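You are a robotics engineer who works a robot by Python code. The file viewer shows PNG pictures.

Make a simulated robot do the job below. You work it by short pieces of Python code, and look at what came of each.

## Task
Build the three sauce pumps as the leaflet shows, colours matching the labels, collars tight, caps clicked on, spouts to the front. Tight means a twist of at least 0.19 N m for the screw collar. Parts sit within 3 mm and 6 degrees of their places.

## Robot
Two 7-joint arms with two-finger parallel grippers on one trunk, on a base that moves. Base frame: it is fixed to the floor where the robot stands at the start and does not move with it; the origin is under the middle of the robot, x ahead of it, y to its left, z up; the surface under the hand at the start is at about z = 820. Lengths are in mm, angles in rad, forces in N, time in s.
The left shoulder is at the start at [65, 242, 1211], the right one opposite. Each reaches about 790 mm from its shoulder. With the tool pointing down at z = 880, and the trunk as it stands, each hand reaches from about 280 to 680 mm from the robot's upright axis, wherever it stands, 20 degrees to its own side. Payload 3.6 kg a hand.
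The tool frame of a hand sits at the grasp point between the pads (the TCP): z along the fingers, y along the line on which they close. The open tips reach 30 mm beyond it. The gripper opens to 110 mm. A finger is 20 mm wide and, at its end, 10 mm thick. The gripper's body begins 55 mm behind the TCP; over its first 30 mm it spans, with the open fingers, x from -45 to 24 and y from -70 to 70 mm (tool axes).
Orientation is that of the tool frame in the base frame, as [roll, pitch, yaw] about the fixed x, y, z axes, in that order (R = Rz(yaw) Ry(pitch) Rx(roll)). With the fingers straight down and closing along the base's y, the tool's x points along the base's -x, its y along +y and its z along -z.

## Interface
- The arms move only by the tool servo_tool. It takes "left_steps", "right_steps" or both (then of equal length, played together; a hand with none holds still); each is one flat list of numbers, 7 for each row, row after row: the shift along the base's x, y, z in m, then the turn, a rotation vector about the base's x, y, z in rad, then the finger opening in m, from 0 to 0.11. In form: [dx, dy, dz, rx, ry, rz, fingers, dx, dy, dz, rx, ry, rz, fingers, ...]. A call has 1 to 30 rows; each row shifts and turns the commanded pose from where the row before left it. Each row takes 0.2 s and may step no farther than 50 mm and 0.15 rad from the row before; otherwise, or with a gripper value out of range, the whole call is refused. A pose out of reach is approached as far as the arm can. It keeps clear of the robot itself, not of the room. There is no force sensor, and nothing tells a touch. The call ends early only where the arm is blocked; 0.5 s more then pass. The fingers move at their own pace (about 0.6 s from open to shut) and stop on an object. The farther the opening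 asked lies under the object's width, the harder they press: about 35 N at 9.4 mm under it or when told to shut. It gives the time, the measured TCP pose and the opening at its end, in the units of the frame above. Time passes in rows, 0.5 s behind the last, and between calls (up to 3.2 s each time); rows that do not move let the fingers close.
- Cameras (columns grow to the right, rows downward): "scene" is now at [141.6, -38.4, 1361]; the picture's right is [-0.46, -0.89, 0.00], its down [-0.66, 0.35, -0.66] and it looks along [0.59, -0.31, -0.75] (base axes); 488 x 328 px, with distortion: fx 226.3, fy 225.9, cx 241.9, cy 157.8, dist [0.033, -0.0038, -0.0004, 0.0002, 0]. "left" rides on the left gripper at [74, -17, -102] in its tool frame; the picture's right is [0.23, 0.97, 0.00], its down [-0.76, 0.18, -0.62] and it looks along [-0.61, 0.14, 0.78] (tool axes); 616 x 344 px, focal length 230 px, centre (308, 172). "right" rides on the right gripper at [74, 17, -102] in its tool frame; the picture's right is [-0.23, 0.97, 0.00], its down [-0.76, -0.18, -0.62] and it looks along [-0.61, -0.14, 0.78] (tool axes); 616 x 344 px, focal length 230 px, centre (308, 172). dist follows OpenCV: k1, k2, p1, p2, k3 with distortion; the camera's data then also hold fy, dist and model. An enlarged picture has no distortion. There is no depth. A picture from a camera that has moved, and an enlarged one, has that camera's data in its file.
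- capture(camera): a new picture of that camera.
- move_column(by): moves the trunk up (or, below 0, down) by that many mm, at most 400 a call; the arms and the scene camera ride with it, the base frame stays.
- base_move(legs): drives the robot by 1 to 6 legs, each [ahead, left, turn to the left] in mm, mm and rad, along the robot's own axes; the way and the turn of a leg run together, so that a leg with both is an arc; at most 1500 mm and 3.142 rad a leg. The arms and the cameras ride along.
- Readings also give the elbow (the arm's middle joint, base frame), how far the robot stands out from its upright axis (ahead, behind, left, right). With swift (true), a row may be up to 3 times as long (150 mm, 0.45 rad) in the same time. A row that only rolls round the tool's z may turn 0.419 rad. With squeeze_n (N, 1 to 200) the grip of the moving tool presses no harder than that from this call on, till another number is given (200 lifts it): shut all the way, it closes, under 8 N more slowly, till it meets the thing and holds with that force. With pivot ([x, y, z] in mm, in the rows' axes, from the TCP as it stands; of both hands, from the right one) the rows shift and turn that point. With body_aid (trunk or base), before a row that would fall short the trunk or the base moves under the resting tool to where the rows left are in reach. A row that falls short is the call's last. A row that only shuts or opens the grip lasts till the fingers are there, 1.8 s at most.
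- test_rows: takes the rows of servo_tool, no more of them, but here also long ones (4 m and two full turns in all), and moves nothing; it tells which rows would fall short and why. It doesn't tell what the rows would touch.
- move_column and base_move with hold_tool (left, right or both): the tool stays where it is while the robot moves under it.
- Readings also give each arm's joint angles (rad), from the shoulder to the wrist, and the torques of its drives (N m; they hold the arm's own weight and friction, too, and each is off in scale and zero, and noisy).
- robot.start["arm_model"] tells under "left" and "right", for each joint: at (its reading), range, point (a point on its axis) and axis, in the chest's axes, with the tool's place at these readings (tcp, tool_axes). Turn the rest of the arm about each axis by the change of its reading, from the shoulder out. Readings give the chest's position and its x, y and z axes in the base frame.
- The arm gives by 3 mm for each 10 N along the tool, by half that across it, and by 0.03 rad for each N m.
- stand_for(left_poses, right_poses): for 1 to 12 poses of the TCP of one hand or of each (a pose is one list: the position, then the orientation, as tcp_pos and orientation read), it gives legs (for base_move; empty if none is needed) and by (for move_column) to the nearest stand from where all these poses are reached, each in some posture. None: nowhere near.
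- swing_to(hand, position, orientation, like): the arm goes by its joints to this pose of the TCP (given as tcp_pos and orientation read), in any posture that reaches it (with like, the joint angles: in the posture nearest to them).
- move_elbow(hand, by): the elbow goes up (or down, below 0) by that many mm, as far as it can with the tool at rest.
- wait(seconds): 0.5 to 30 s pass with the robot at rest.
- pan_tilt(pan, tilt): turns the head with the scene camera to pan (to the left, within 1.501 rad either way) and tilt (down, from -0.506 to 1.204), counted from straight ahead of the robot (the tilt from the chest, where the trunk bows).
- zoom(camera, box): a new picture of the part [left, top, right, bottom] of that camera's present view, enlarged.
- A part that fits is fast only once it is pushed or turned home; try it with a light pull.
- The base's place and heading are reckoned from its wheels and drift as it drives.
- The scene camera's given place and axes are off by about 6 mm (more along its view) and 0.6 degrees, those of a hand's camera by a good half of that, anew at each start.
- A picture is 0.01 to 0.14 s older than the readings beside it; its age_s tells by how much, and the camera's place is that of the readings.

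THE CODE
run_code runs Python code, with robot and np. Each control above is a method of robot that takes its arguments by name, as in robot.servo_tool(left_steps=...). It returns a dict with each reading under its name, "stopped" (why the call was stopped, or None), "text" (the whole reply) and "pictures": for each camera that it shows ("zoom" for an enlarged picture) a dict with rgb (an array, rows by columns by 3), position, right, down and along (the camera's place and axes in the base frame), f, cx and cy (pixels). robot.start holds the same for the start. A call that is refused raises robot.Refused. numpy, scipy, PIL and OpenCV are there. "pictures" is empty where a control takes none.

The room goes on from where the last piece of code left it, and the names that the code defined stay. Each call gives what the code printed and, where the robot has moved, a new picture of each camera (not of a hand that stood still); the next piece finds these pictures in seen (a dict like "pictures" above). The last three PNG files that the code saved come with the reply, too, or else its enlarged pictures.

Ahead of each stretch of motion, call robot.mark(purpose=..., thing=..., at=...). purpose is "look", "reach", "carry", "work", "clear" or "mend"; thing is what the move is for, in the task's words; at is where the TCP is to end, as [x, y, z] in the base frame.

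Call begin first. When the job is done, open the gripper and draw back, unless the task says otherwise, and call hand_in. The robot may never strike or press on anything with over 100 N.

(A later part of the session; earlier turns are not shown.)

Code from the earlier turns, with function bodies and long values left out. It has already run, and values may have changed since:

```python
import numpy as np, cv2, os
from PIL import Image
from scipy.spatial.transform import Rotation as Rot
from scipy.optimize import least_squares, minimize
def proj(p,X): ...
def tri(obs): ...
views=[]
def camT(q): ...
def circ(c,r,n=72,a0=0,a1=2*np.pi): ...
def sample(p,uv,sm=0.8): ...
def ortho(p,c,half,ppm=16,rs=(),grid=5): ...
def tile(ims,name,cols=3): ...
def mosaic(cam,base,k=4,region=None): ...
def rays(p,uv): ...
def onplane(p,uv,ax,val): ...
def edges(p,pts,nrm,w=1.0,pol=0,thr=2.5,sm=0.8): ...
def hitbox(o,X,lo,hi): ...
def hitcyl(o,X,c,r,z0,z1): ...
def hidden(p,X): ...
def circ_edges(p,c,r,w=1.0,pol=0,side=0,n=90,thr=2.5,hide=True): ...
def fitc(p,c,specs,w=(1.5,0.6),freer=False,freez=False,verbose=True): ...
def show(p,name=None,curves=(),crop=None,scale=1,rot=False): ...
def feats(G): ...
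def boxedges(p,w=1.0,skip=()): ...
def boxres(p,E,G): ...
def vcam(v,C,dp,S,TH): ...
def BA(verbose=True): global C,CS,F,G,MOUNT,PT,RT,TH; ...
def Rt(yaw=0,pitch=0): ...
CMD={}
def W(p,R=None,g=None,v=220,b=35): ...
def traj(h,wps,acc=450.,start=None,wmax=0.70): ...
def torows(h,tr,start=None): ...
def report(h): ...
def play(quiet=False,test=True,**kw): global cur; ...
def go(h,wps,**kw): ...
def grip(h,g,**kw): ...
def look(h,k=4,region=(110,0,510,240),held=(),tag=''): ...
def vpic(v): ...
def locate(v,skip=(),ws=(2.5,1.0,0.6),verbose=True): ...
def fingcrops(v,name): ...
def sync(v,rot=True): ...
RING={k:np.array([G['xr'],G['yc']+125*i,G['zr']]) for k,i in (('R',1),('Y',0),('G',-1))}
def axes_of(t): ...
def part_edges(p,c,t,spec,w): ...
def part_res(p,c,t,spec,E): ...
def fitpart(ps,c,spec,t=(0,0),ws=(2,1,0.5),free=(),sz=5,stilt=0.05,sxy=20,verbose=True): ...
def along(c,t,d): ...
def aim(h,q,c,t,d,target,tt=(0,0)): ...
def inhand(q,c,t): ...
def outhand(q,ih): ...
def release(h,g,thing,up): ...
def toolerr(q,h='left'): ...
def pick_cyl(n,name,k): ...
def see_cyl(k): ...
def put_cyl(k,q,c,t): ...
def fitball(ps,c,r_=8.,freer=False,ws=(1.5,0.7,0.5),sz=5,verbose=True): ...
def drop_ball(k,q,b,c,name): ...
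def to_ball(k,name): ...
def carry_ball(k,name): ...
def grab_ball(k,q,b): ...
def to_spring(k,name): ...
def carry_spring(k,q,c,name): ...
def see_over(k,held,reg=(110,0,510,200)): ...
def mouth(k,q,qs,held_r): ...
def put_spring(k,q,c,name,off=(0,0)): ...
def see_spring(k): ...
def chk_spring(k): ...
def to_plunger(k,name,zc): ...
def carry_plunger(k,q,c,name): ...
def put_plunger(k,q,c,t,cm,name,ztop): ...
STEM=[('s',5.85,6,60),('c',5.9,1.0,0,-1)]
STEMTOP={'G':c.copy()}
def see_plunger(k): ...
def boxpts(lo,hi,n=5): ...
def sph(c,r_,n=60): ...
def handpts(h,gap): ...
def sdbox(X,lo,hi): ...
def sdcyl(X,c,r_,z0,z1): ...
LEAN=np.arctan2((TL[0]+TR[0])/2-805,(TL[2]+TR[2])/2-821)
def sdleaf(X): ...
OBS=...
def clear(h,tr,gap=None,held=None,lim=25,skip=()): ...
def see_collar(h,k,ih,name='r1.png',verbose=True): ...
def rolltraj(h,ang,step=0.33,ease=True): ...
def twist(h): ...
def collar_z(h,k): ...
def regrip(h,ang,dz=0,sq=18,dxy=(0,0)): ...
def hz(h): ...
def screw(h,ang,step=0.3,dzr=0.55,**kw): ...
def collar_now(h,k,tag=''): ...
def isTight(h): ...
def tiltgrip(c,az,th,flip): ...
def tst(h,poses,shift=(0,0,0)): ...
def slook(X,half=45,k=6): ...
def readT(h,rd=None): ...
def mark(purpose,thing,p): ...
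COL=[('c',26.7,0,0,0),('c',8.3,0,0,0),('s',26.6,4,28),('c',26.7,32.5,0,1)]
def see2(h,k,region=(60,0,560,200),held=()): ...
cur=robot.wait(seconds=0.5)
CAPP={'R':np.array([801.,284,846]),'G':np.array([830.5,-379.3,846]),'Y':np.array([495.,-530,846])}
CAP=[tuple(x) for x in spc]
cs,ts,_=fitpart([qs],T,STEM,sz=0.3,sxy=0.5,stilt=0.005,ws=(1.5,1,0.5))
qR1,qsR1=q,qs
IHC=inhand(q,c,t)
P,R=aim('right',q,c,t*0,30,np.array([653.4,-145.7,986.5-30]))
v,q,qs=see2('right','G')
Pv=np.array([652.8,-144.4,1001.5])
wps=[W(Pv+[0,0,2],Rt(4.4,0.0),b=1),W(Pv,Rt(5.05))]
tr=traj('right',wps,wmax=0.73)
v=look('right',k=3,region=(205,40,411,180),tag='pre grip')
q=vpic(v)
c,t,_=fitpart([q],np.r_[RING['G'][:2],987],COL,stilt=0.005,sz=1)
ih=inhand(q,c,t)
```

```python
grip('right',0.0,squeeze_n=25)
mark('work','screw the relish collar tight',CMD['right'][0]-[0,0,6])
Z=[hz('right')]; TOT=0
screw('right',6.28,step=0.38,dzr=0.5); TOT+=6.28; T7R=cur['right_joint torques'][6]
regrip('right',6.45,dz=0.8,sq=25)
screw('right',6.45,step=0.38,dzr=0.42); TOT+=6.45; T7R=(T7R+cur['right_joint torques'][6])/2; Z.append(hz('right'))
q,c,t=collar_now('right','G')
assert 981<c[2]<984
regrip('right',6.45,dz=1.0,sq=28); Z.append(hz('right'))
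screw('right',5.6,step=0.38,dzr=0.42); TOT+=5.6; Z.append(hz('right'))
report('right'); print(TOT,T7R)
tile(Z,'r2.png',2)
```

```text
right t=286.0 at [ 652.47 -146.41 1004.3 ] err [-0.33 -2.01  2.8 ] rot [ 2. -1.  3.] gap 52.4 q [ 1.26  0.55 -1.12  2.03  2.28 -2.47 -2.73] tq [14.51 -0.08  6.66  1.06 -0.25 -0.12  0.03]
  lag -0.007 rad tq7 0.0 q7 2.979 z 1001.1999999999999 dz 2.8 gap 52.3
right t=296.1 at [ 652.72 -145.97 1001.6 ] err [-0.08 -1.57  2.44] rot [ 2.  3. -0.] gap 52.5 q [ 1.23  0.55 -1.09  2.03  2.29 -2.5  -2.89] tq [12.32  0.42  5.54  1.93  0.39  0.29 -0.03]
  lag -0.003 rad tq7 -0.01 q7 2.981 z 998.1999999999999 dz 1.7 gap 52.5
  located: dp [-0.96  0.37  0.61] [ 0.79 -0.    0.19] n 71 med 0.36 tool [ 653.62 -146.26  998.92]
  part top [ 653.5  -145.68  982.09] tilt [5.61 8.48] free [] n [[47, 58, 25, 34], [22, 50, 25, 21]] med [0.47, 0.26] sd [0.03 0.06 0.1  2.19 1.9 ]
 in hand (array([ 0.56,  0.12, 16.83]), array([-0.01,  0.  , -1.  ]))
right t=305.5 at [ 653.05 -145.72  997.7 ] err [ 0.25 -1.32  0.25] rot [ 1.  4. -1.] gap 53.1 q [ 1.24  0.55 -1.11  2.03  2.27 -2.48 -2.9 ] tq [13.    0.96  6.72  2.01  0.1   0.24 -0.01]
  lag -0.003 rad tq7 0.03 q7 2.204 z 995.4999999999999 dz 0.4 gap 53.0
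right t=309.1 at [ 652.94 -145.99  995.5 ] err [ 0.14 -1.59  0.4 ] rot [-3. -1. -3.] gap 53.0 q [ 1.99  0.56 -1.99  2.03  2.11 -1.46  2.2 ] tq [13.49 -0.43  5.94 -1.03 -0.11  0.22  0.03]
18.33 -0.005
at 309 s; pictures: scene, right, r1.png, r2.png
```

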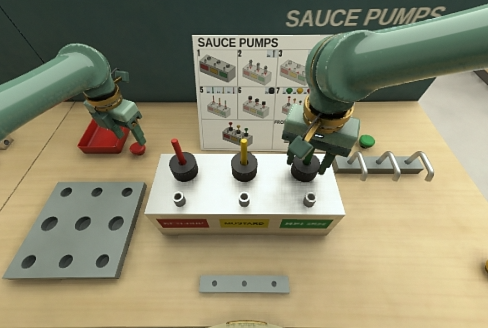

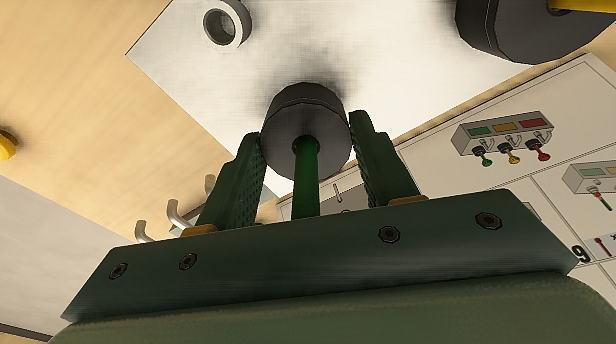

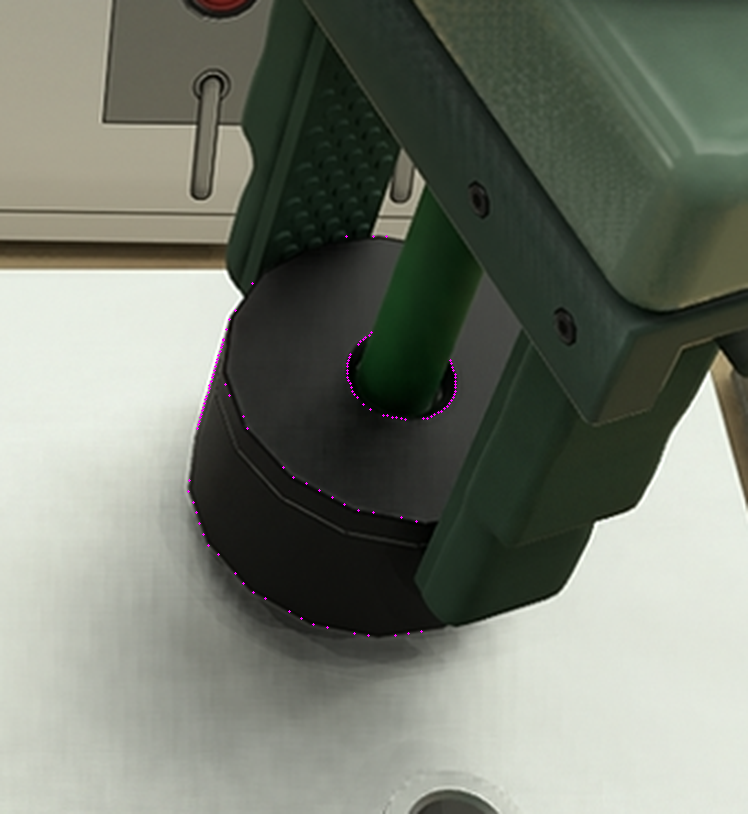

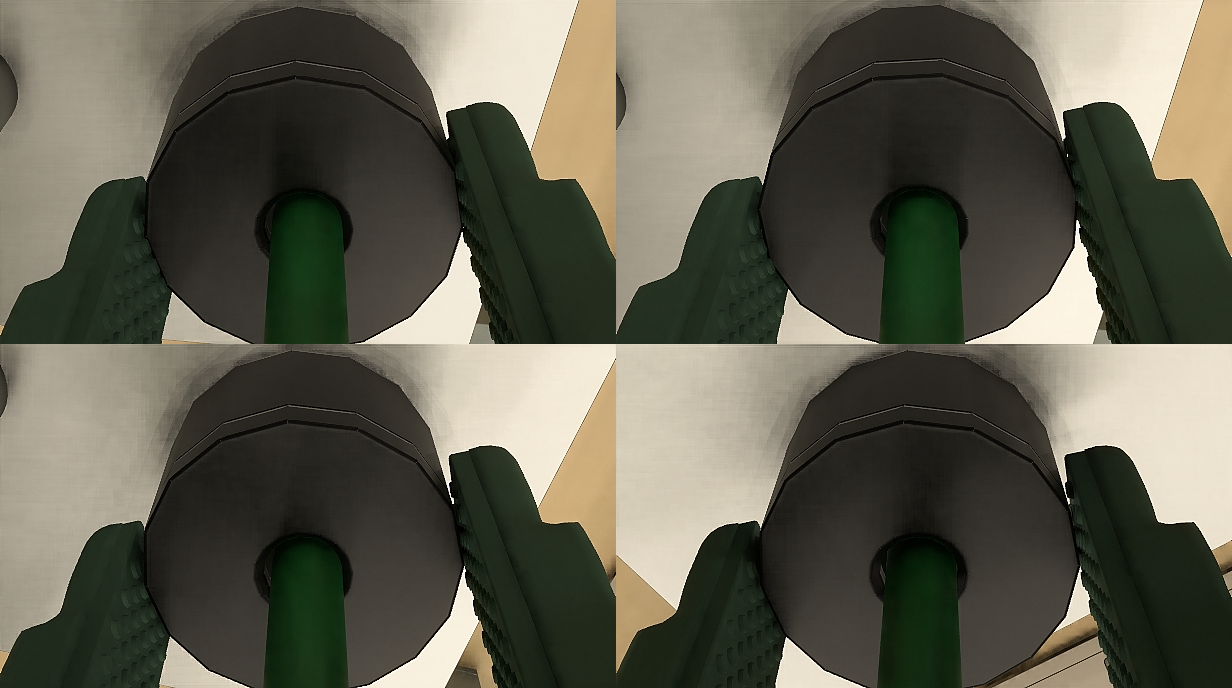

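```python
Z=[hz('right')]
for a in (0.62,0.2):
    play(right=rolltraj('right',a,0.16,ease=False),quiet=True); twist('right'); TOT+=a; Z.append(hz('right'))
    if cur['right_joint torques'][6]-T7R>0.3: break
cur=robot.wait(seconds=0.5); twist('right'); print(TOT); tile(Z,'r2.png',2)
```

```text
lag 0.013 rad tq7 0.53 q7 2.766 z 995.3999999999999 dz 0.3 gap 53.0
  lag 0.011 rad tq7 0.44 q7 2.766 z 995.3999999999999 dz 0.3 gap 53.1
18.95
at 311 s; pictures: scene, right, r2.png
```

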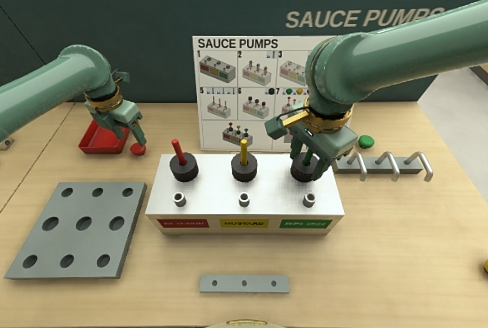

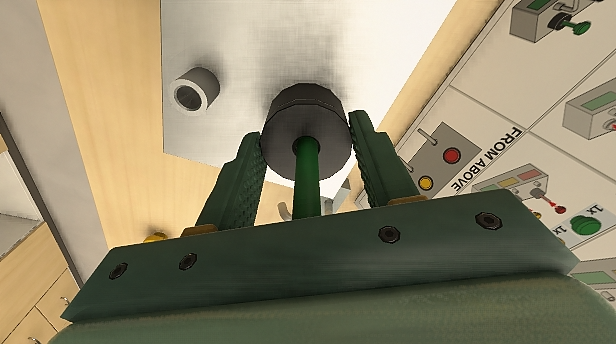

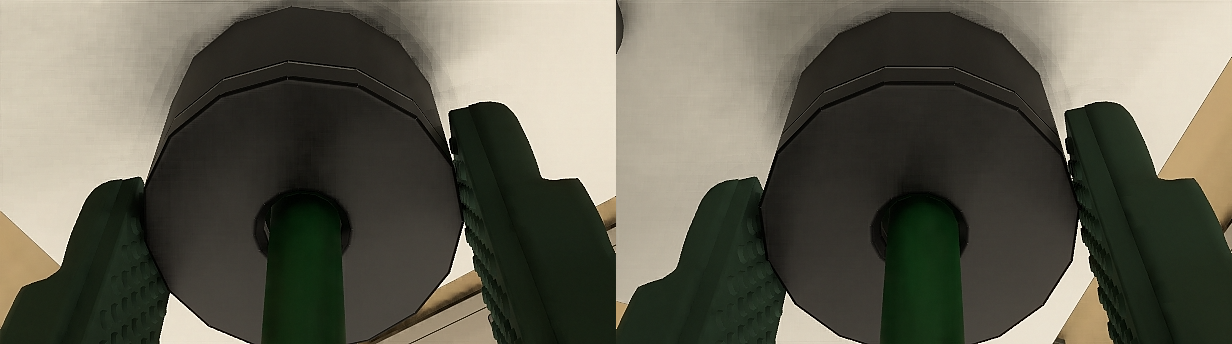

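```python
QV=[vpic(vv) for vv in views]
s3,r4,l5=QV[3],QV[4],QV[5]
for n,o in {'foot':[(s3,1308+618,400+343),(l5,850,568),(r4,785*1.5,510*1.5)],'apex':[(s3,1308+657,400+290),(l5,772,600),(r4,810*1.5,543*1.5)],'B':[(s3,1308+691,400+385),(l5,715,415),(r4,808*1.5,440*1.5)],'end':[(s3,1308+683,400+421),(l5,748,372),(r4,795*1.5,387*1.5)]}.items(): print(n,tri(o))
def fillet(pts,rad,n=8):
    out=[pts[0]]
    for i in range(1,len(pts)-1):
        a=pts[i-1]-pts[i]; b=pts[i+1]-pts[i]; a=a/np.linalg.norm(a); b=b/np.linalg.norm(b); ang=np.arccos(a@b); r_=rad[i-1]; d=r_/np.tan(ang/2); cc=pts[i]+(a+b)/np.linalg.norm(a+b)*r_/np.sin(ang/2)
        p0=pts[i]+a*d-cc; p1=pts[i]+b*d-cc; ph=np.pi-ang
        for s_ in np.linspace(0,1,n): out.append(cc+(np.sin((1-s_)*ph)*p0+np.sin(s_*ph)*p1)/np.sin(ph))
    out.append(pts[-1]); return np.array(out)
def spline(sh,d0=50):
    # origin at the virtual apex, u toward the nozzle; returns dense centre line (u,z)
    uB,zB,uE,zE,r1,r2=sh[:6]; pl=fillet(np.array([[0,-d0],[0,0],[uB,zB],[uE,zE]],float),[r1,r2])
    s_=np.r_[0,np.cumsum(np.linalg.norm(np.diff(pl,axis=0),axis=1))]; ss=np.linspace(0,s_[-1],70); return np.c_[np.interp(ss,s_,pl[:,0]),np.interp(ss,s_,pl[:,1])]
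def sp3(sh,x,d0=50):
    # x: apex position (3), rotation vector (3) away from 'nozzle toward -x'
    c=spline(sh,d0); return Rot.from_rotvec(x[3:6]).apply(np.c_[-c[:,0],0*c[:,0],c[:,1]])+x[:3]
def tube_edges(p,L,r_,w):
    T=np.gradient(L,axis=0); d=L-p['position']; N=np.cross(T,d); good=np.linalg.norm(N,axis=1)/np.linalg.norm(T,axis=1)/np.linalg.norm(d,axis=1)>0.3; N/=np.linalg.norm(N,axis=1)[:,None]
    idx=np.r_[np.arange(len(L)),np.arange(len(L))]; NN=np.r_[N,-N]; pts=L[idx]+r_*NN; uv,ok=edges(p,pts,NN,w,0,2.0); ok&=np.r_[good,good]&~hidden(p,pts)
    return uv[ok],idx[ok]
def tube_res(p,L,r_,E):
    uv,idx=E
    if not len(idx): return np.zeros(0)
    T=np.gradient(L,axis=0)[idx]; d=rays(p,uv); m=np.cross(d,T); m/=np.linalg.norm(m,axis=1)[:,None]; D=L[idx]-p['position']
    return 1000*(np.abs((m*D).sum(1))-r_)/np.linalg.norm(D,axis=1)
def fitspout(ps,x,sh,freesh=False,ws=(2,1,0.5),d0=50,sig=(5,5,5,.02,.02,.2),verbose=True):
    y=np.r_[x,sh].astype(float); y0=y.copy(); sg=np.r_[sig,np.ones(7)*(5 if freesh else 1e-3)]
    for w in ws:
        L=sp3(y[6:],y[:6],d0); Es=[tube_edges(p,L,y[12],w) for p in ps]
        def rs(y):
            L=sp3(y[6:],y[:6],d0); e=np.concatenate([tube_res(p,L,y[12],E) for p,E in zip(ps,Es)]); k=0.7*max(1,w)
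            return np.r_[np.sign(e)*np.sqrt(np.log1p((e/k)**2))*k/1.2,(y-y0)/sg]
        so=least_squares(rs,y,x_scale=np.r_[1,1,1,.01,.01,.01,np.ones(7)*(1 if freesh else 1e-3)],max_nfev=25); y=so.x
    for p,E in zip(ps,Es): p.setdefault('dots',[]).append(E[0])
    L=sp3(y[6:],y[:6],d0)
    if verbose: print('  spout',y[:3],'rot',y[3:6]*1000,'shape' if freesh else '',y[6:] if freesh else '','n',[len(E[1]) for E in Es],'med',[round(float(np.median(np.abs(np.r_[tube_res(p,L,y[12],E),0]))),2) for p,E in zip(ps,Es)],'sd',np.sqrt(np.diag(np.linalg.pinv(so.jac.T@so.jac)))[:6]*[1,1,1,1e3,1e3,1e3])
    return y[:6],y[6:]
```

```text
foot (array([ 749.48, -306.17,  845.94]), [0.4, 0.3, 0.4])
apex (array([ 742.25, -305.57,  891.64]), [1.4, 1.1, 0.4])
B (array([ 686.43, -306.23,  893.46]), [2.3, 2.5, 4.7])
end (array([ 675.68, -305.71,  876.39]), [1.1, 0.9, 0.4])
at 311 s; pictures: none, as the robot has not moved
```

```python
SH=np.array([64,-3,74,-21,9,12,5.9]); x=np.array([749.3,-306,897.,0,0,0])
ps=[QV[0],QV[3],QV[4],QV[5]]
for p_ in QV: p_['dots']=[]
SP={}
x3,SH=fitspout([QV[0],QV[1],QV[3],QV[4],QV[5]],x+[0,-150,0,0,0,0],SH,True,ws=(3,3,2,1,0.5),d0=44); SP[3]=x3
SP[2],_=fitspout([QV[0],QV[1],QV[3],QV[4],QV[5]],x3+[0,75,0,0,0,0],SH,d0=44)
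SP[1],_=fitspout(ps,x3+[0,150,0,0,0,0],SH,d0=44)
tl=[]
for qq in (QV[1],QV[3],QV[4],QV[5]):
    cc=x3[:3]+[-35,0,-20]; u=proj(qq,cc)[0]; s_=int(65*qq['f']/((cc-qq['position'])@qq['along'])); tl.append(show(qq,curves=[sp3(SH,x3,44)],crop=(u[0]-s_,u[1]-s_,u[0]+s_,u[1]+s_),scale=350/s_))
tile(tl,'r1.png',2)
```

```text
spout [ 745.05 -455.75  899.9 ] rot [  6.74 -33.11  -0.2 ] shape [ 62.46  -2.    70.53 -22.44  14.21  13.52   5.87] n [102, 112, 112, 113, 123] med [0.09, 0.33, 0.1, 0.13, 0.21] sd [ 0.33  0.13  0.35  5.95 11.43  2.76]
  spout [ 745.09 -380.83  900.  ] rot [  1.13 -37.06  -0.96]   n [96, 85, 111, 108, 101] med [0.1, 0.17, 0.16, 0.26, 0.13] sd [0.24 0.09 0.26 4.15 7.49 1.62]
  spout [ 745.19 -305.8   899.92] rot [ -0.31 -38.45  -0.61]   n [81, 94, 115, 91] med [0.1, 0.14, 0.1, 0.1] sd [0.27 0.09 0.27 3.74 8.04 1.68]
at 311 s; pictures: r1.png
```

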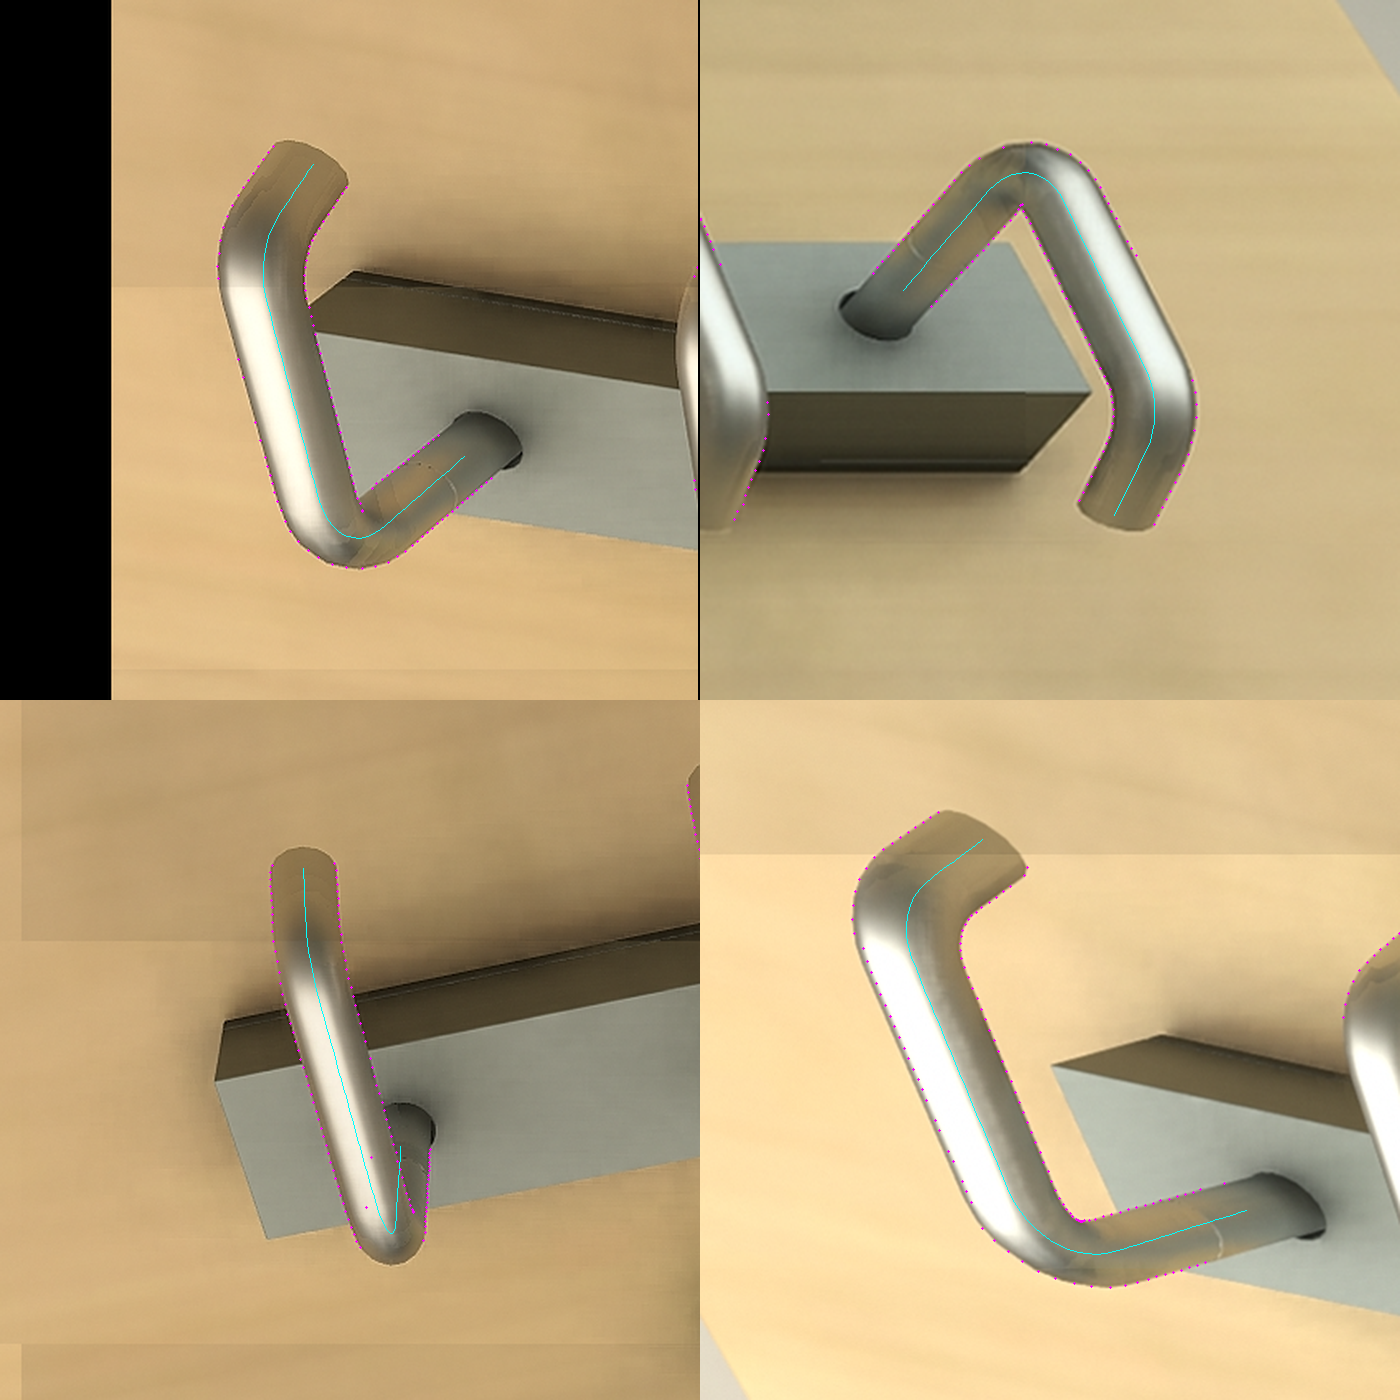

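```python
SPL={k:sp3(SH,SP[k],54) for k in SP}
def sdtube(X,L,r_=6): return np.linalg.norm(X[:,None]-L[None],axis=2).min(1)-r_
OBS.pop('spouts'); OBS['colG']=lambda X:sdcyl(X,RING['G'],27,943,980)
for k in SP: OBS['sp%d'%k]=lambda X,k=k:sdtube(X,SPL[k])
OBS['sprack']=lambda X:sdbox(X,[728,-491,821],[769,-271,846])
def handpts(h,gap):
    sg=1 if h=='left' else -1; g=gap/2; P={}
    P['fing']=np.r_[tuple(np.r_[boxpts([-10,sy*g,0],[10,sy*(g+11),30],4),boxpts([-12,sy*g,-55],[12,sy*(g+19),0],6)] for sy in (-1,1))]
    P['body']=np.r_[boxpts([-26,-70,-85],[24,70,-55],14),boxpts([-46,-22,-110],[-24,22,-55],6),boxpts([-32,-72,-125],[32,72,-85],10)]
    P['cam']=sph([81,-19*sg,-111],32,120); P['wrist']=np.r_[sph([0,0,-150],48),sph([0,0,-195],58)]
    return P
gG=CAPP['G']+[0,0,18]
for yaw in (-1.6,-1.3,-1.0,-0.7,0,0.7,1.0,1.3,1.6): print(yaw,end=''); clear('right',[[gG,Rt(yaw),0.060]],lim=35,skip=('table','capG'))
print(tst('right',[(CMD['right'][0]+[0,0,100],Rt(-1.0)),(gG+[0,0,150],Rt(-1.2)),(gG,Rt(-1.2))]))
print(tst('right',[(CMD['right'][0]+[0,0,100],Rt(-1.0)),(gG+[0,0,150],Rt(-1.5)),(gG,Rt(-1.5))]))
qR1['held']=[]; qR1['dots']=[]
print(fitpart([qR1,qsR1],[653.3,-20.4,1046.3],STEM,sz=3,ws=(2,1,0.5))[0])
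```

```text
-1.6  clearance 1 rows {('fing', 'sp2'): (28.5, 0), ('fing', 'sprack'): (19.7, 0), ('body', 'leaf'): (34.6, 0), ('body', 'sp2'): (24.4, 0), ('cam', 'leaf'): (2.9, 0)}
-1.3  clearance 1 rows {('fing', 'sp2'): (27.1, 0), ('fing', 'sprack'): (18.8, 0), ('body', 'leaf'): (15.0, 0), ('body', 'sp2'): (22.6, 0), ('cam', 'leaf'): (24.3, 0)}
-1.0  clearance 1 rows {('fing', 'leaf'): (28.5, 0), ('fing', 'sp2'): (32.7, 0), ('fing', 'sprack'): (21.1, 0), ('body', 'leaf'): (2.6, 0), ('body', 'sp2'): (27.2, 0)}
-0.7  clearance 1 rows {('fing', 'leaf'): (19.9, 0), ('fing', 'sprack'): (27.0, 0), ('body', 'leaf'): (-0.8, 0)}
0  clearance 1 rows {('fing', 'leaf'): (16.1, 0), ('body', 'leaf'): (2.4, 0)}
0.7  clearance 1 rows {('fing', 'leaf'): (25.8, 0), ('fing', 'sprack'): (27.0, 0), ('body', 'leaf'): (19.8, 0)}
1.0  clearance 1 rows {('fing', 'sp2'): (34.1, 0), ('fing', 'sprack'): (21.1, 0), ('body', 'leaf'): (23.2, 0), ('body', 'sp2'): (29.0, 0)}
1.3  clearance 1 rows {('fing', 'sp2'): (27.3, 0), ('fing', 'sprack'): (18.8, 0), ('body', 'leaf'): (24.4, 0), ('body', 'sp2'): (22.1, 0)}
1.6  clearance 1 rows {('fing', 'sp2'): (28.6, 0), ('fing', 'sprack'): (19.7, 0), ('body', 'leaf'): (19.8, 0), ('body', 'sp2'): (24.4, 0)}
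every row is in reach
every row is in reach
  part top [ 653.71  -20.1  1045.87] tilt [-1.8   1.03] free [] n [[50, 36], [48, 37]] med [0.39, 0.25] sd [0.07 0.1  0.11 3.55 2.47]
[ 653.71  -20.1  1045.87]
at 311 s; pictures: scene
```

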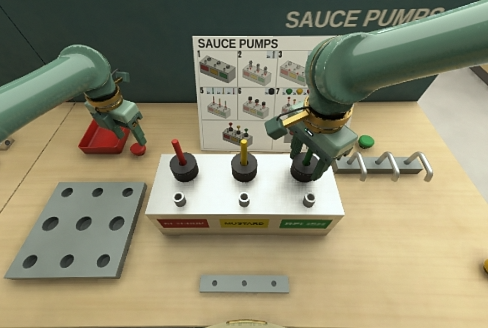

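```python
mark('clear','relish collar',CMD['right'][0]+[0,0,100]); grip('right',0.070,quiet=True)
P=CMD['right'][0].copy(); preG=CAPP['G']+[0,1.4,60]
wps=[W([P[0],P[1],1105],Rt(-0.7),b=25),W([820,-385,1070],Rt(0.85),0.060,b=50),W(preG+[0,0,30],Rt(1.0),b=15),W(preG)]
tr=traj('right',wps); clear('right',tr,skip=('colG',))
mark('reach','green cap (wait above it)',preG)
play(right=tr)
vs=slook([640,-21,1000],(115,70)); vs['occ']=[(RING[j],28,943,985) for j in RING]+[(RING[j],7,955,1047) for j in RING]; qs=locate(vs,skip=['ri','ro']); qs['occ']=[]; qs['dots']=[]
STEM=[('s',5.85,4,58),('c',5.9,1.0,0,-1)]
for k in RING:
    STEMTOP[k],ts,_=fitpart([qs],np.r_[RING[k][:2]+0.4,1046.0],STEM,sz=0.1,stilt=0.006,ws=(1.5,1,0.5))
    cc,_,_=fitpart([qs],np.r_[RING[k][:2],980],COL,sxy=0.1,sz=3,stilt=0.002,ws=(1.5,1,0.5))
show(qs,'r1.png')
v=look('left',region=(205,40,411,170),tag='pre cap'); q=vpic(v); print(toolerr(q))
c,t,_=fitpart([q],CAPP['R'],CAP,stilt=0.002,sz=0.7,ws=(3,2,1,0.6)); show(q,'r2.png',scale=1.5)
```

```text
clearance 20 rows {('fing', 'stemG'): (13.7, 0), ('fing', 'sockG'): (20.7, 0), ('body', 'stemG'): (11.7, 0)}
right t=316.0 at [ 829.42 -381.22  904.5 ] err [-0.59 -3.53 -1.4 ] rot [ 1. -0. -1.] gap 60.2 q [ 1.44  0.72 -1.5   1.06  1.96 -1.67 -0.15] tq [16.49  2.66  5.98  0.53 -0.04  0.08  0.04]
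  located: dp [-0.17  0.32  0.19] [-0.48 -0.19 -0.06] n 440 med 0.09 tool 
  part top [ 653.96  104.31 1046.  ] tilt [-2.05 -1.01] free [] n [[50, 37]] med [0.2] sd [0.18 0.13 0.1  3.92 5.58]
  part top [653.29 104.16 979.78] tilt [-0.22  0.48] free [] n [[50, 61, 46, 37]] med [0.22] sd [0.09 0.06 0.18 1.87 1.91]
  part top [ 653.51  -20.21 1046.  ] tilt [0.16 0.43] free [] n [[44, 37]] med [0.21] sd [0.17 0.11 0.1  3.49 5.99]
  part top [653.26 -20.79 979.71] tilt [0.08 0.14] free [] n [[44, 60, 41, 33]] med [0.19] sd [0.1  0.05 0.2  1.86 1.93]
  part top [ 653.96 -145.71 1046.  ] tilt [ 0.11 -0.05] free [] n [[50, 35]] med [0.15] sd [0.18 0.13 0.1  3.9  5.6 ]
  part top [ 653.26 -145.74  979.88] tilt [0.37 0.34] free [] n [[40, 61, 50, 34]] med [0.31] sd [0.09 0.07 0.19 1.88 1.92]
(array([-0.91,  4.44, -2.94]), array([-0., -0., -0.]))
  part top [802.89 290.26 845.55] tilt [-0.07 -0.39] free [] n [[80, 32, 26]] med [0.49] sd [0.09 0.04 0.22 1.94 1.91]
at 316 s; pictures: scene, right, r1.png, r2.png
```

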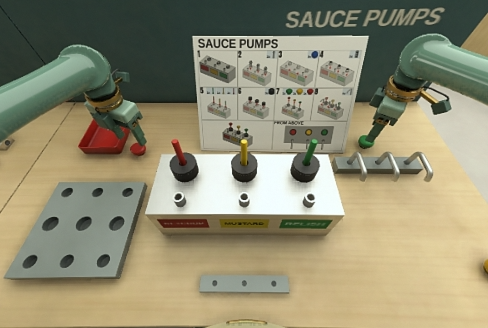

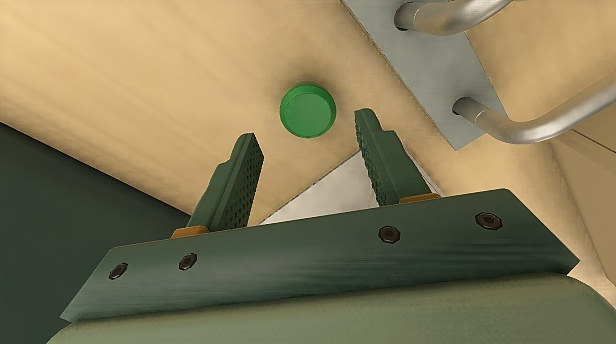

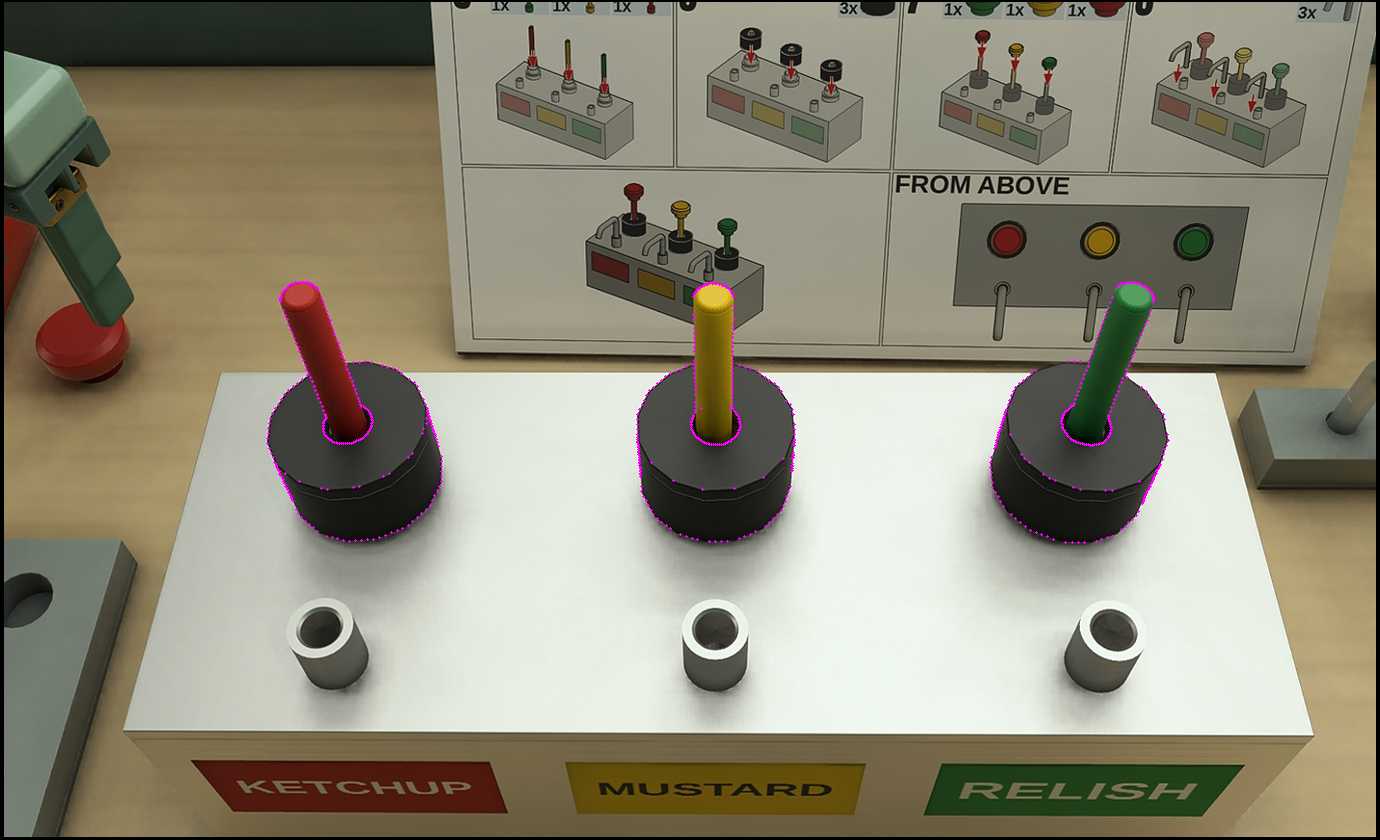

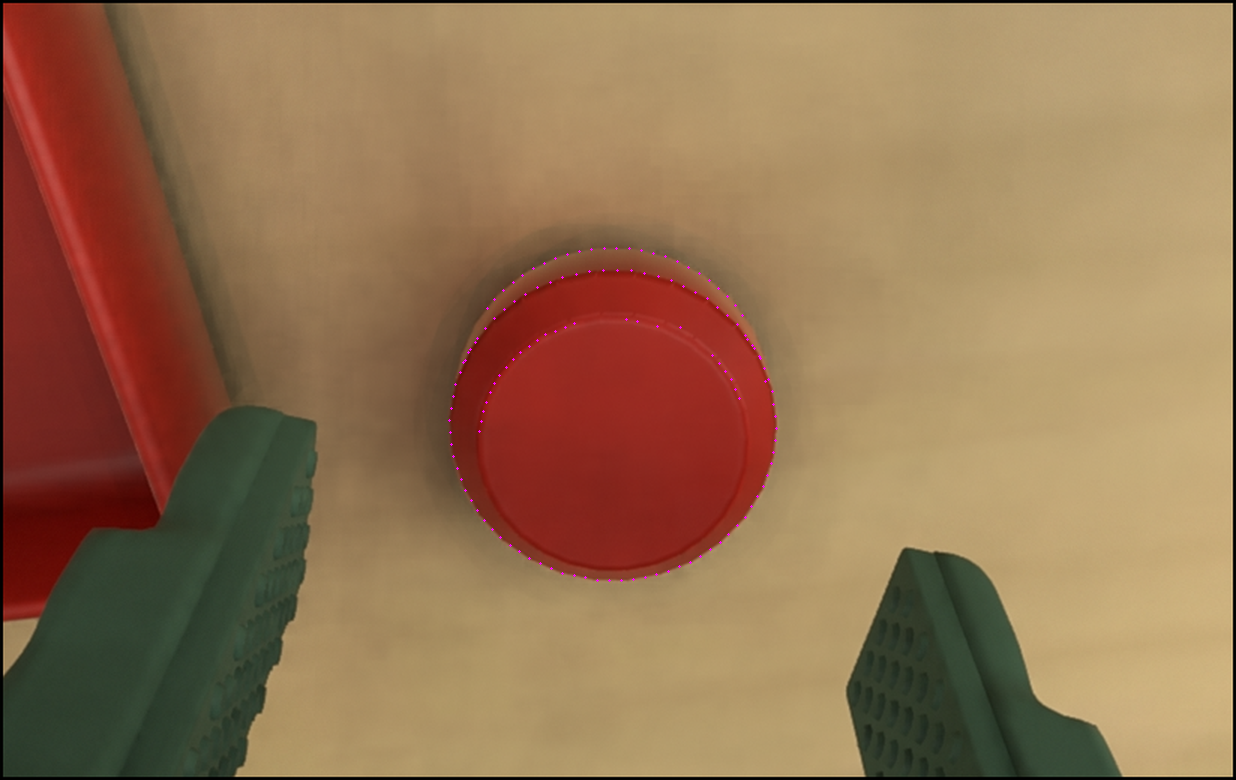

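```python
def carry_cap(h,k,q,c,name,via,Rp=None):
    g=CMD[h][0]+(np.r_[c[:2],845.8+18]-q['tool'][0]); e=q['tool'][0]-CMD[h][0]
    go(h,[W(g,v=70)],quiet=True); grip(h,0.0,squeeze_n=200); assert 37<cur[h+'_finger_gap']<44
    Pp=STEMTOP[k]+[0,0,25+18+13]-e*[0.7,0.7,0.7]
    wps=[W(g+[0,0,60],b=25)]+via+[W(Pp+[0,0,10],Rp,b=8),W(Pp)]
    tr=traj(h,wps); clear(h,tr,gap=42,held=np.r_[circ([0,0,20],21,16),circ([0,0,43],13,16),[[0,0,43]]],skip=('table','capG'),lim=20)
    mark('carry',name+' onto its stem',Pp-[0,0,27])
    play(**{h:tr})
def see_cap(h,k):
    v,q,qs=see2(h,k,held=[(22,16,45)])
    c,t,_=fitpart([q,qs],q['tool'][0]-[0,0,18],CAP,stilt=0.03,sz=2,ws=(2.5,1.5,1,0.6)); print('  cap foot - stem',along(c,t,25)-STEMTOP[k])
    u=proj(qs,c-[0,0,25])[0]; uq=proj(q,c)[0]
    tile([show(q,crop=(uq[0]-220,uq[1]-300,uq[0]+220,uq[1]+140),scale=1.8),show(qs,crop=(u[0]-132,u[1]-132,u[0]+132,u[1]+132),scale=3)],'r1.png')
    return v,q,qs,c,t
carry_cap('left','R',q,c,'red cap',[W([785,270,1115],b=60)])
v,q,qs,c,t=see_cap('left','R')
```

```text
left t=318.4 at [802.87 287.78 865.5 ] err [-0.93  1.97 -1.24] rot [-4. -2. -3.] gap 40.2 q [ 1.19  0.69 -1.21  1.22  1.75 -1.76 -2.48] tq [16.25  3.75  6.32  0.31 -0.05 -0.25  0.16]
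  clearance 13 rows {('fing', 'tray'): (19.7, 0), ('held', 'stemR'): (14.1, 12)}
left t=321.5 at [ 653.03  103.14 1102.9 ] err [-1.57  1.94 -1.16] rot [-1.  1. -4.] gap 40.2 q [ 1.81  0.63 -1.44  2.    2.47 -2.12 -1.39] tq [14.13  1.55  6.98 -2.37 -0.09 -0.25  0.12]
  located: dp [-0.17 -0.27 -0.08] [0.19 0.02 0.27] n 152 med 0.14 tool [ 653.28  103.21 1103.15]
  located: dp [-0.17  0.2   0.32] [-0.42  0.09 -0.12] n 318 med 0.08 tool 
  tool err [-1.32  2.01 -0.91] [-0.65  0.4  -2.89]
  part top [ 652.93  103.31 1084.38] tilt [ 1.5  -5.12] free [] n [[52, 27, 30], [26, 7, 19]] med [0.58, 0.46] sd [0.05 0.05 0.11 5.41 3.96]
  cap foot - stem [-0.91 -0.97 13.38]
at 321 s; pictures: scene, left, r1.png
```

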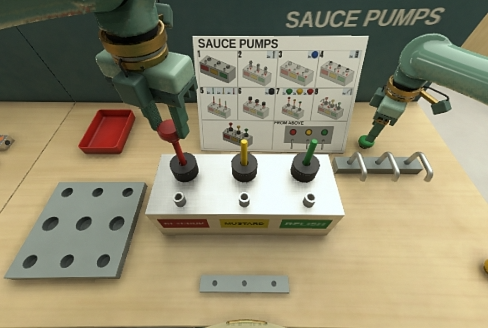

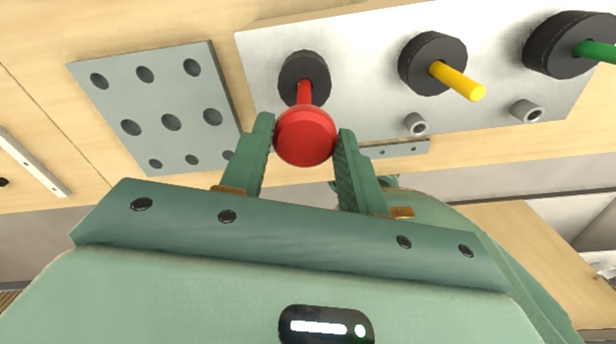

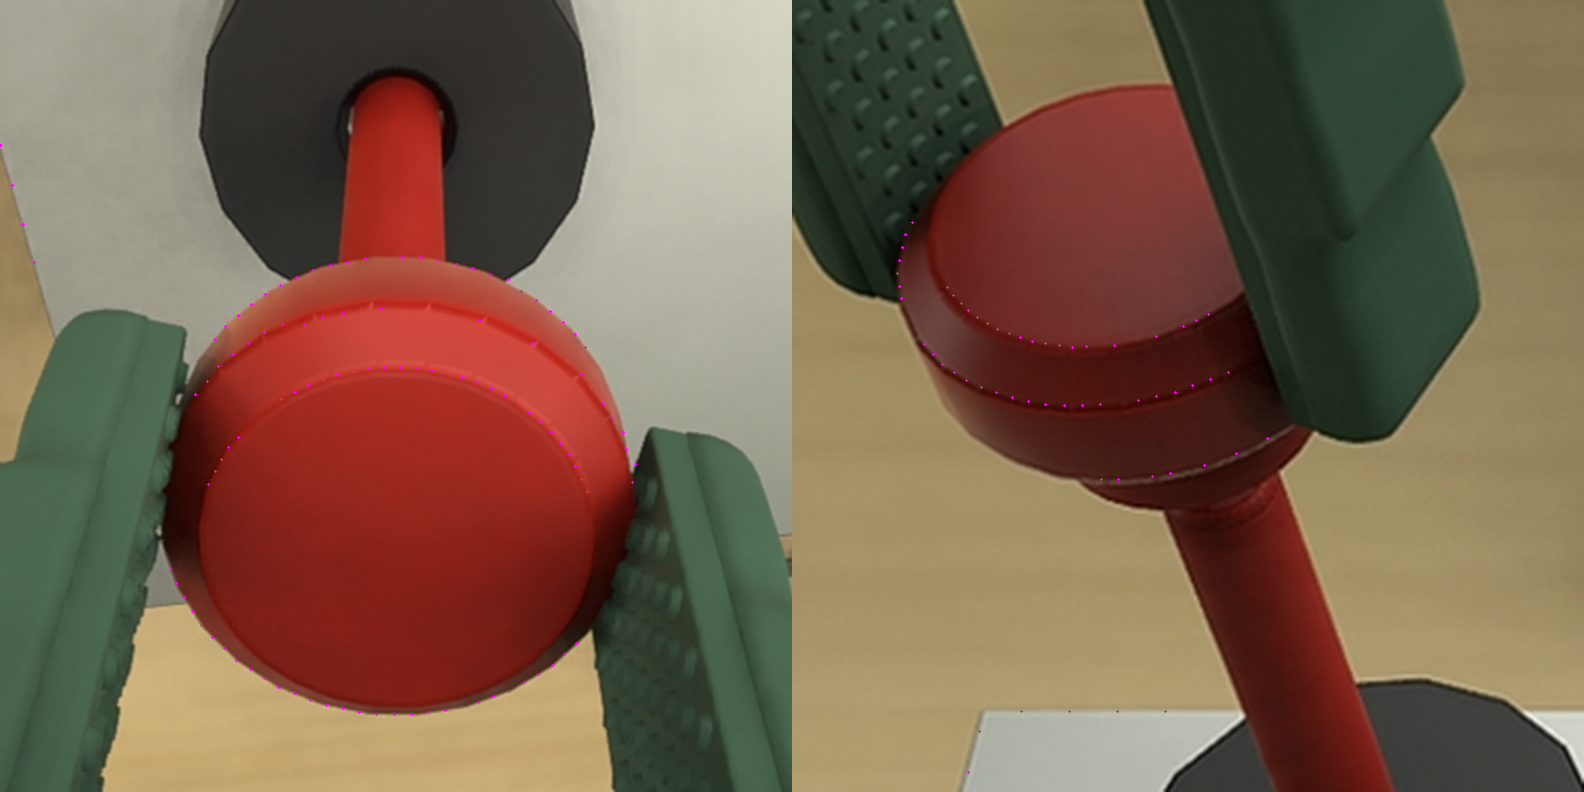

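```python
vl=slook([830,20,880],(45,30)); vl['dp']=vs['dp'].copy(); ql=vpic(vl)
# rectify with the leaflet's plane (from its corners)
BLc=np.array([807.9,109.2,821.]); BRc=np.array([801.8,-312.8,821.]); ex=(BRc-BLc)/np.linalg.norm(BRc-BLc); nrm_=np.cross(ex,[0,0,1]); up=np.array([0,0,1.])*np.cos(LEAN)-nrm_*np.sin(LEAN)*np.sign(-nrm_[0])*1.0
up=np.cos(LEAN)*np.array([0,0,1.])+np.sin(LEAN)*nrm_*np.sign(nrm_[0])
a=np.arange(55,175,0.1); b=np.arange(100,0,-0.1); A,B=np.meshgrid(a,b); pts=BLc+A.ravel()[:,None]*ex+B.ravel()[:,None]*up
im=np.nan_to_num(sample(vpic(views[3]),proj(vpic(views[3]),pts),0.3)).reshape(len(b),len(a),3).astype(np.uint8); Image.fromarray(im).save('r2.png')
```

```text
at 321 s; pictures: r2.png
```

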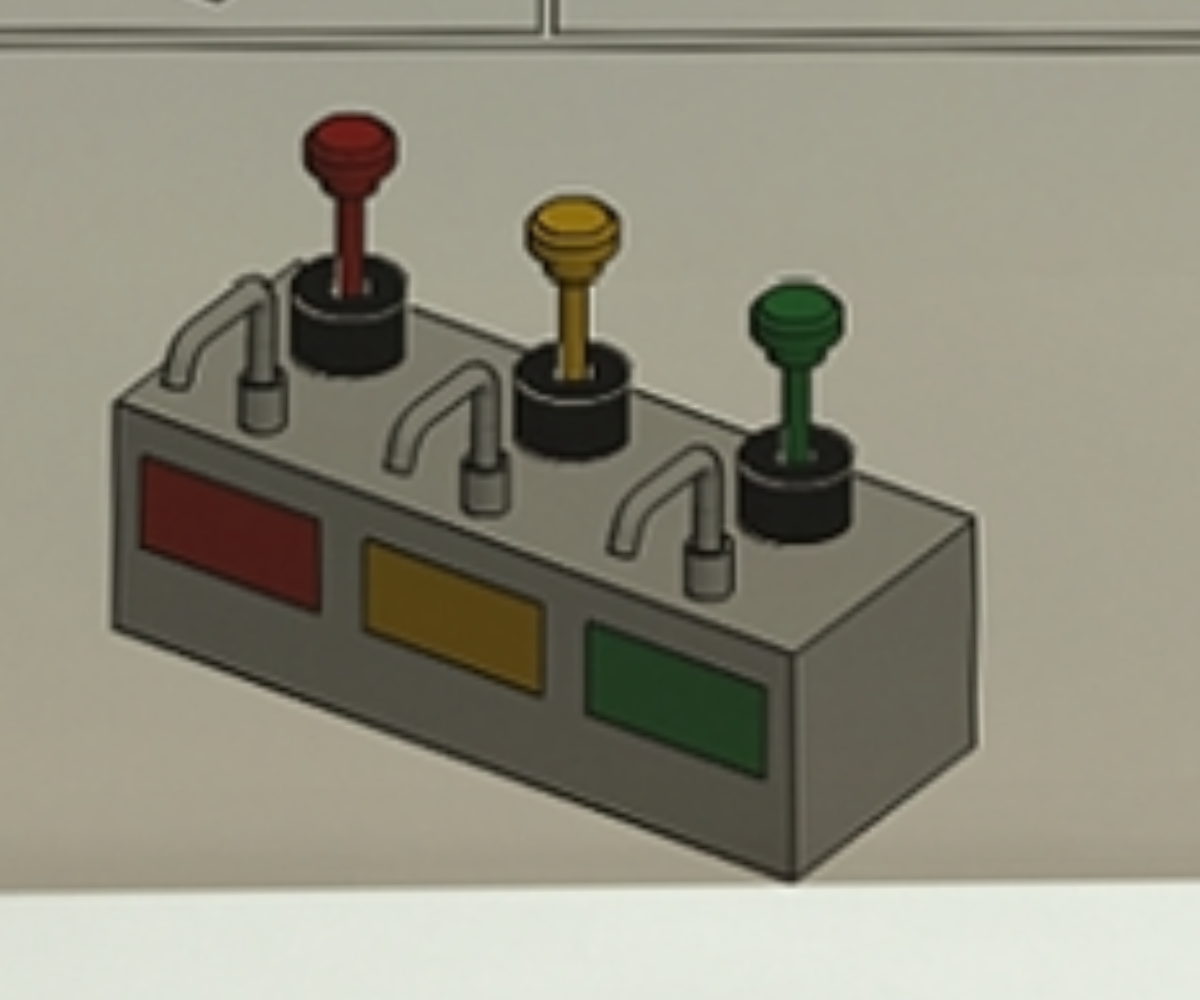

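```python
import inspect
v,q,qs,c,t=see_cap('left','R')
report('left')
print(cur['text'])
```

```text
located: dp [-0.17 -0.28 -0.08] [0.2  0.02 0.27] n 152 med 0.15 tool [ 653.28  103.21 1103.15]
  located: dp [-0.17  0.2   0.32] [-0.41  0.08 -0.12] n 318 med 0.08 tool 
  tool err [-1.32  2.01 -0.92] [-0.64  0.4  -2.89]
  part top [ 652.67  103.4  1083.92] tilt [0.87 1.9 ] free [] n [[56, 25, 28], [18, 18, 1]] med [0.84, 0.5] sd [0.07 0.07 0.13 5.94 3.96]
  cap foot - stem [-1.34 -0.9  12.92]
left t=321.5 at [ 653.03  103.14 1102.9 ] err [-1.57  1.94 -1.16] rot [-1.  1. -4.] gap 40.2 q [ 1.81  0.63 -1.44  2.    2.47 -2.12 -1.39] tq [14.13  1.55  6.98 -2.37 -0.09 -0.25  0.12]
time_s: 321.5
left_tcp_pos: [640.4, -161.4, 1102.9]
left_orientation: [3.14, 0.0, -0.767]
left_finger_gap: 40.2
left_joint angles: [1.815, 0.628, -1.443, 2.0, 2.47, -2.115, -1.388]
left_joint torques: [14.13, 1.55, 6.98, -2.37, -0.09, -0.25, 0.12]
left_elbow: [674.4, 122.0, 1248.2]
right_tcp_pos: [612.2, -675.9, 904.9]
right_orientation: [3.141, 0.003, -2.547]
right_finger_gap: 60.2
right_joint angles: [1.44, 0.721, -1.499, 1.063, 1.955, -1.667, -0.145]
right_joint torques: [16.6, 2.67, 5.85, 0.2, -0.02, -0.01, -0.05]
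right_elbow: [331.6, -630.1, 1151.3]
left joints allow a turn about the tool's z of: [2.094, -5.236]
trunk travel left (down, up): [-326.0, 437.0]
robot x, y, heading: [212.6, -118.3, -0.402]
stands out: [647.0, 279.0, 465.0, 489.0]
chest position: [254.1, -135.9, 1214.8]
chest axes: [[0.9131, -0.3885, -0.124], [0.3915, 0.9202, 0.0], [0.1141, -0.0486, 0.9923]]
head pan, tilt: [-0.002, 0.932]
at 321 s; pictures: r1.png
```

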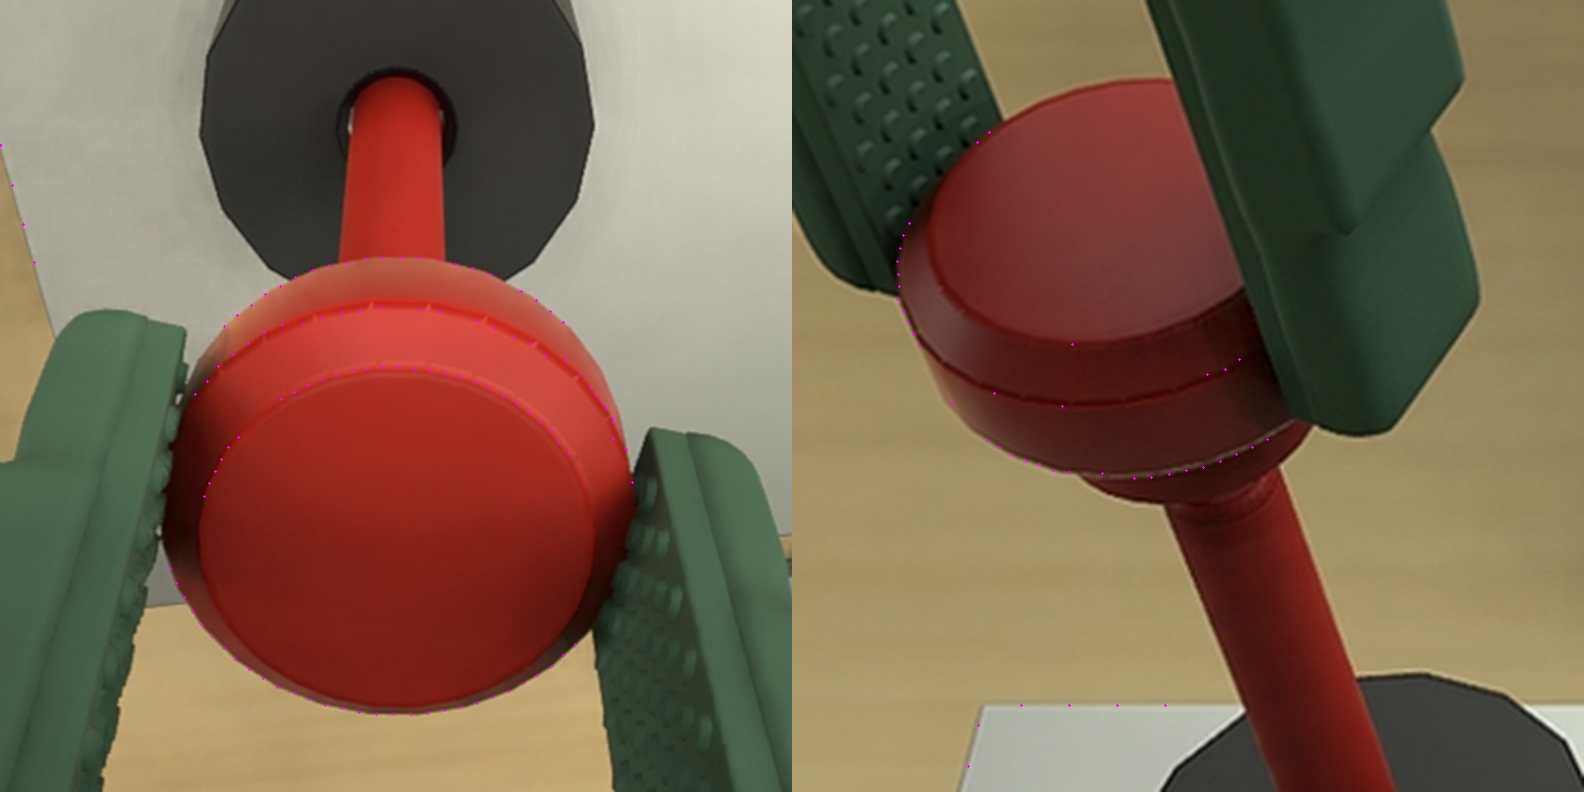

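```python
cm=np.array([652.85,103.35,1084.15]); tm=np.zeros(2)
P,R=aim('left',q,cm,tm,25,STEMTOP['R']+[0,0,-5])
print(P,CMD['left'][0])
mark('carry','red cap onto the red stem',STEMTOP['R']+[0,0,25+18.8-5])
go('left',[W(P+[0,0,10],R,v=30,b=3),W(P,v=20)])
v,q,qs,c,t=see_cap('left','R')
ih0=inhand(q,c,t); print(ih0)
```

```text
[ 655.71  102.17 1085.92] [ 654.6   101.2  1104.06]
left t=322.8 at [ 654.95  104.51 1084.5 ] err [-0.76  2.34 -1.42] rot [-1.  1. -4.] gap 40.2 q [ 1.76  0.63 -1.45  2.01  2.41 -2.1  -1.4 ] tq [13.52  1.52  7.05 -1.59 -0.15 -0.2   0.2 ]
  located: dp [ 0.2  -0.55  0.37] [-0.11 -0.52 -0.26] n 147 med 0.20 tool [ 655.08  104.29 1084.56]
  located: dp [-0.05  0.29  0.24] [-0.34  0.04 -0.14] n 317 med 0.08 tool 
  tool err [-0.64  2.12 -1.36] [-1.08  1.05 -2.29]
  part top [ 654.76  104.36 1065.85] tilt [-0.6  -3.84] free [] n [[52, 28, 29], [22, 8, 23]] med [0.54, 0.39] sd [0.05 0.05 0.11 5.43 4.02]
  cap foot - stem [ 0.89  0.03 -5.16]
(array([-0.31,  0.02, 18.71]), array([-0.,  0., -1.]))
at 323 s; pictures: scene, left, r1.png
```

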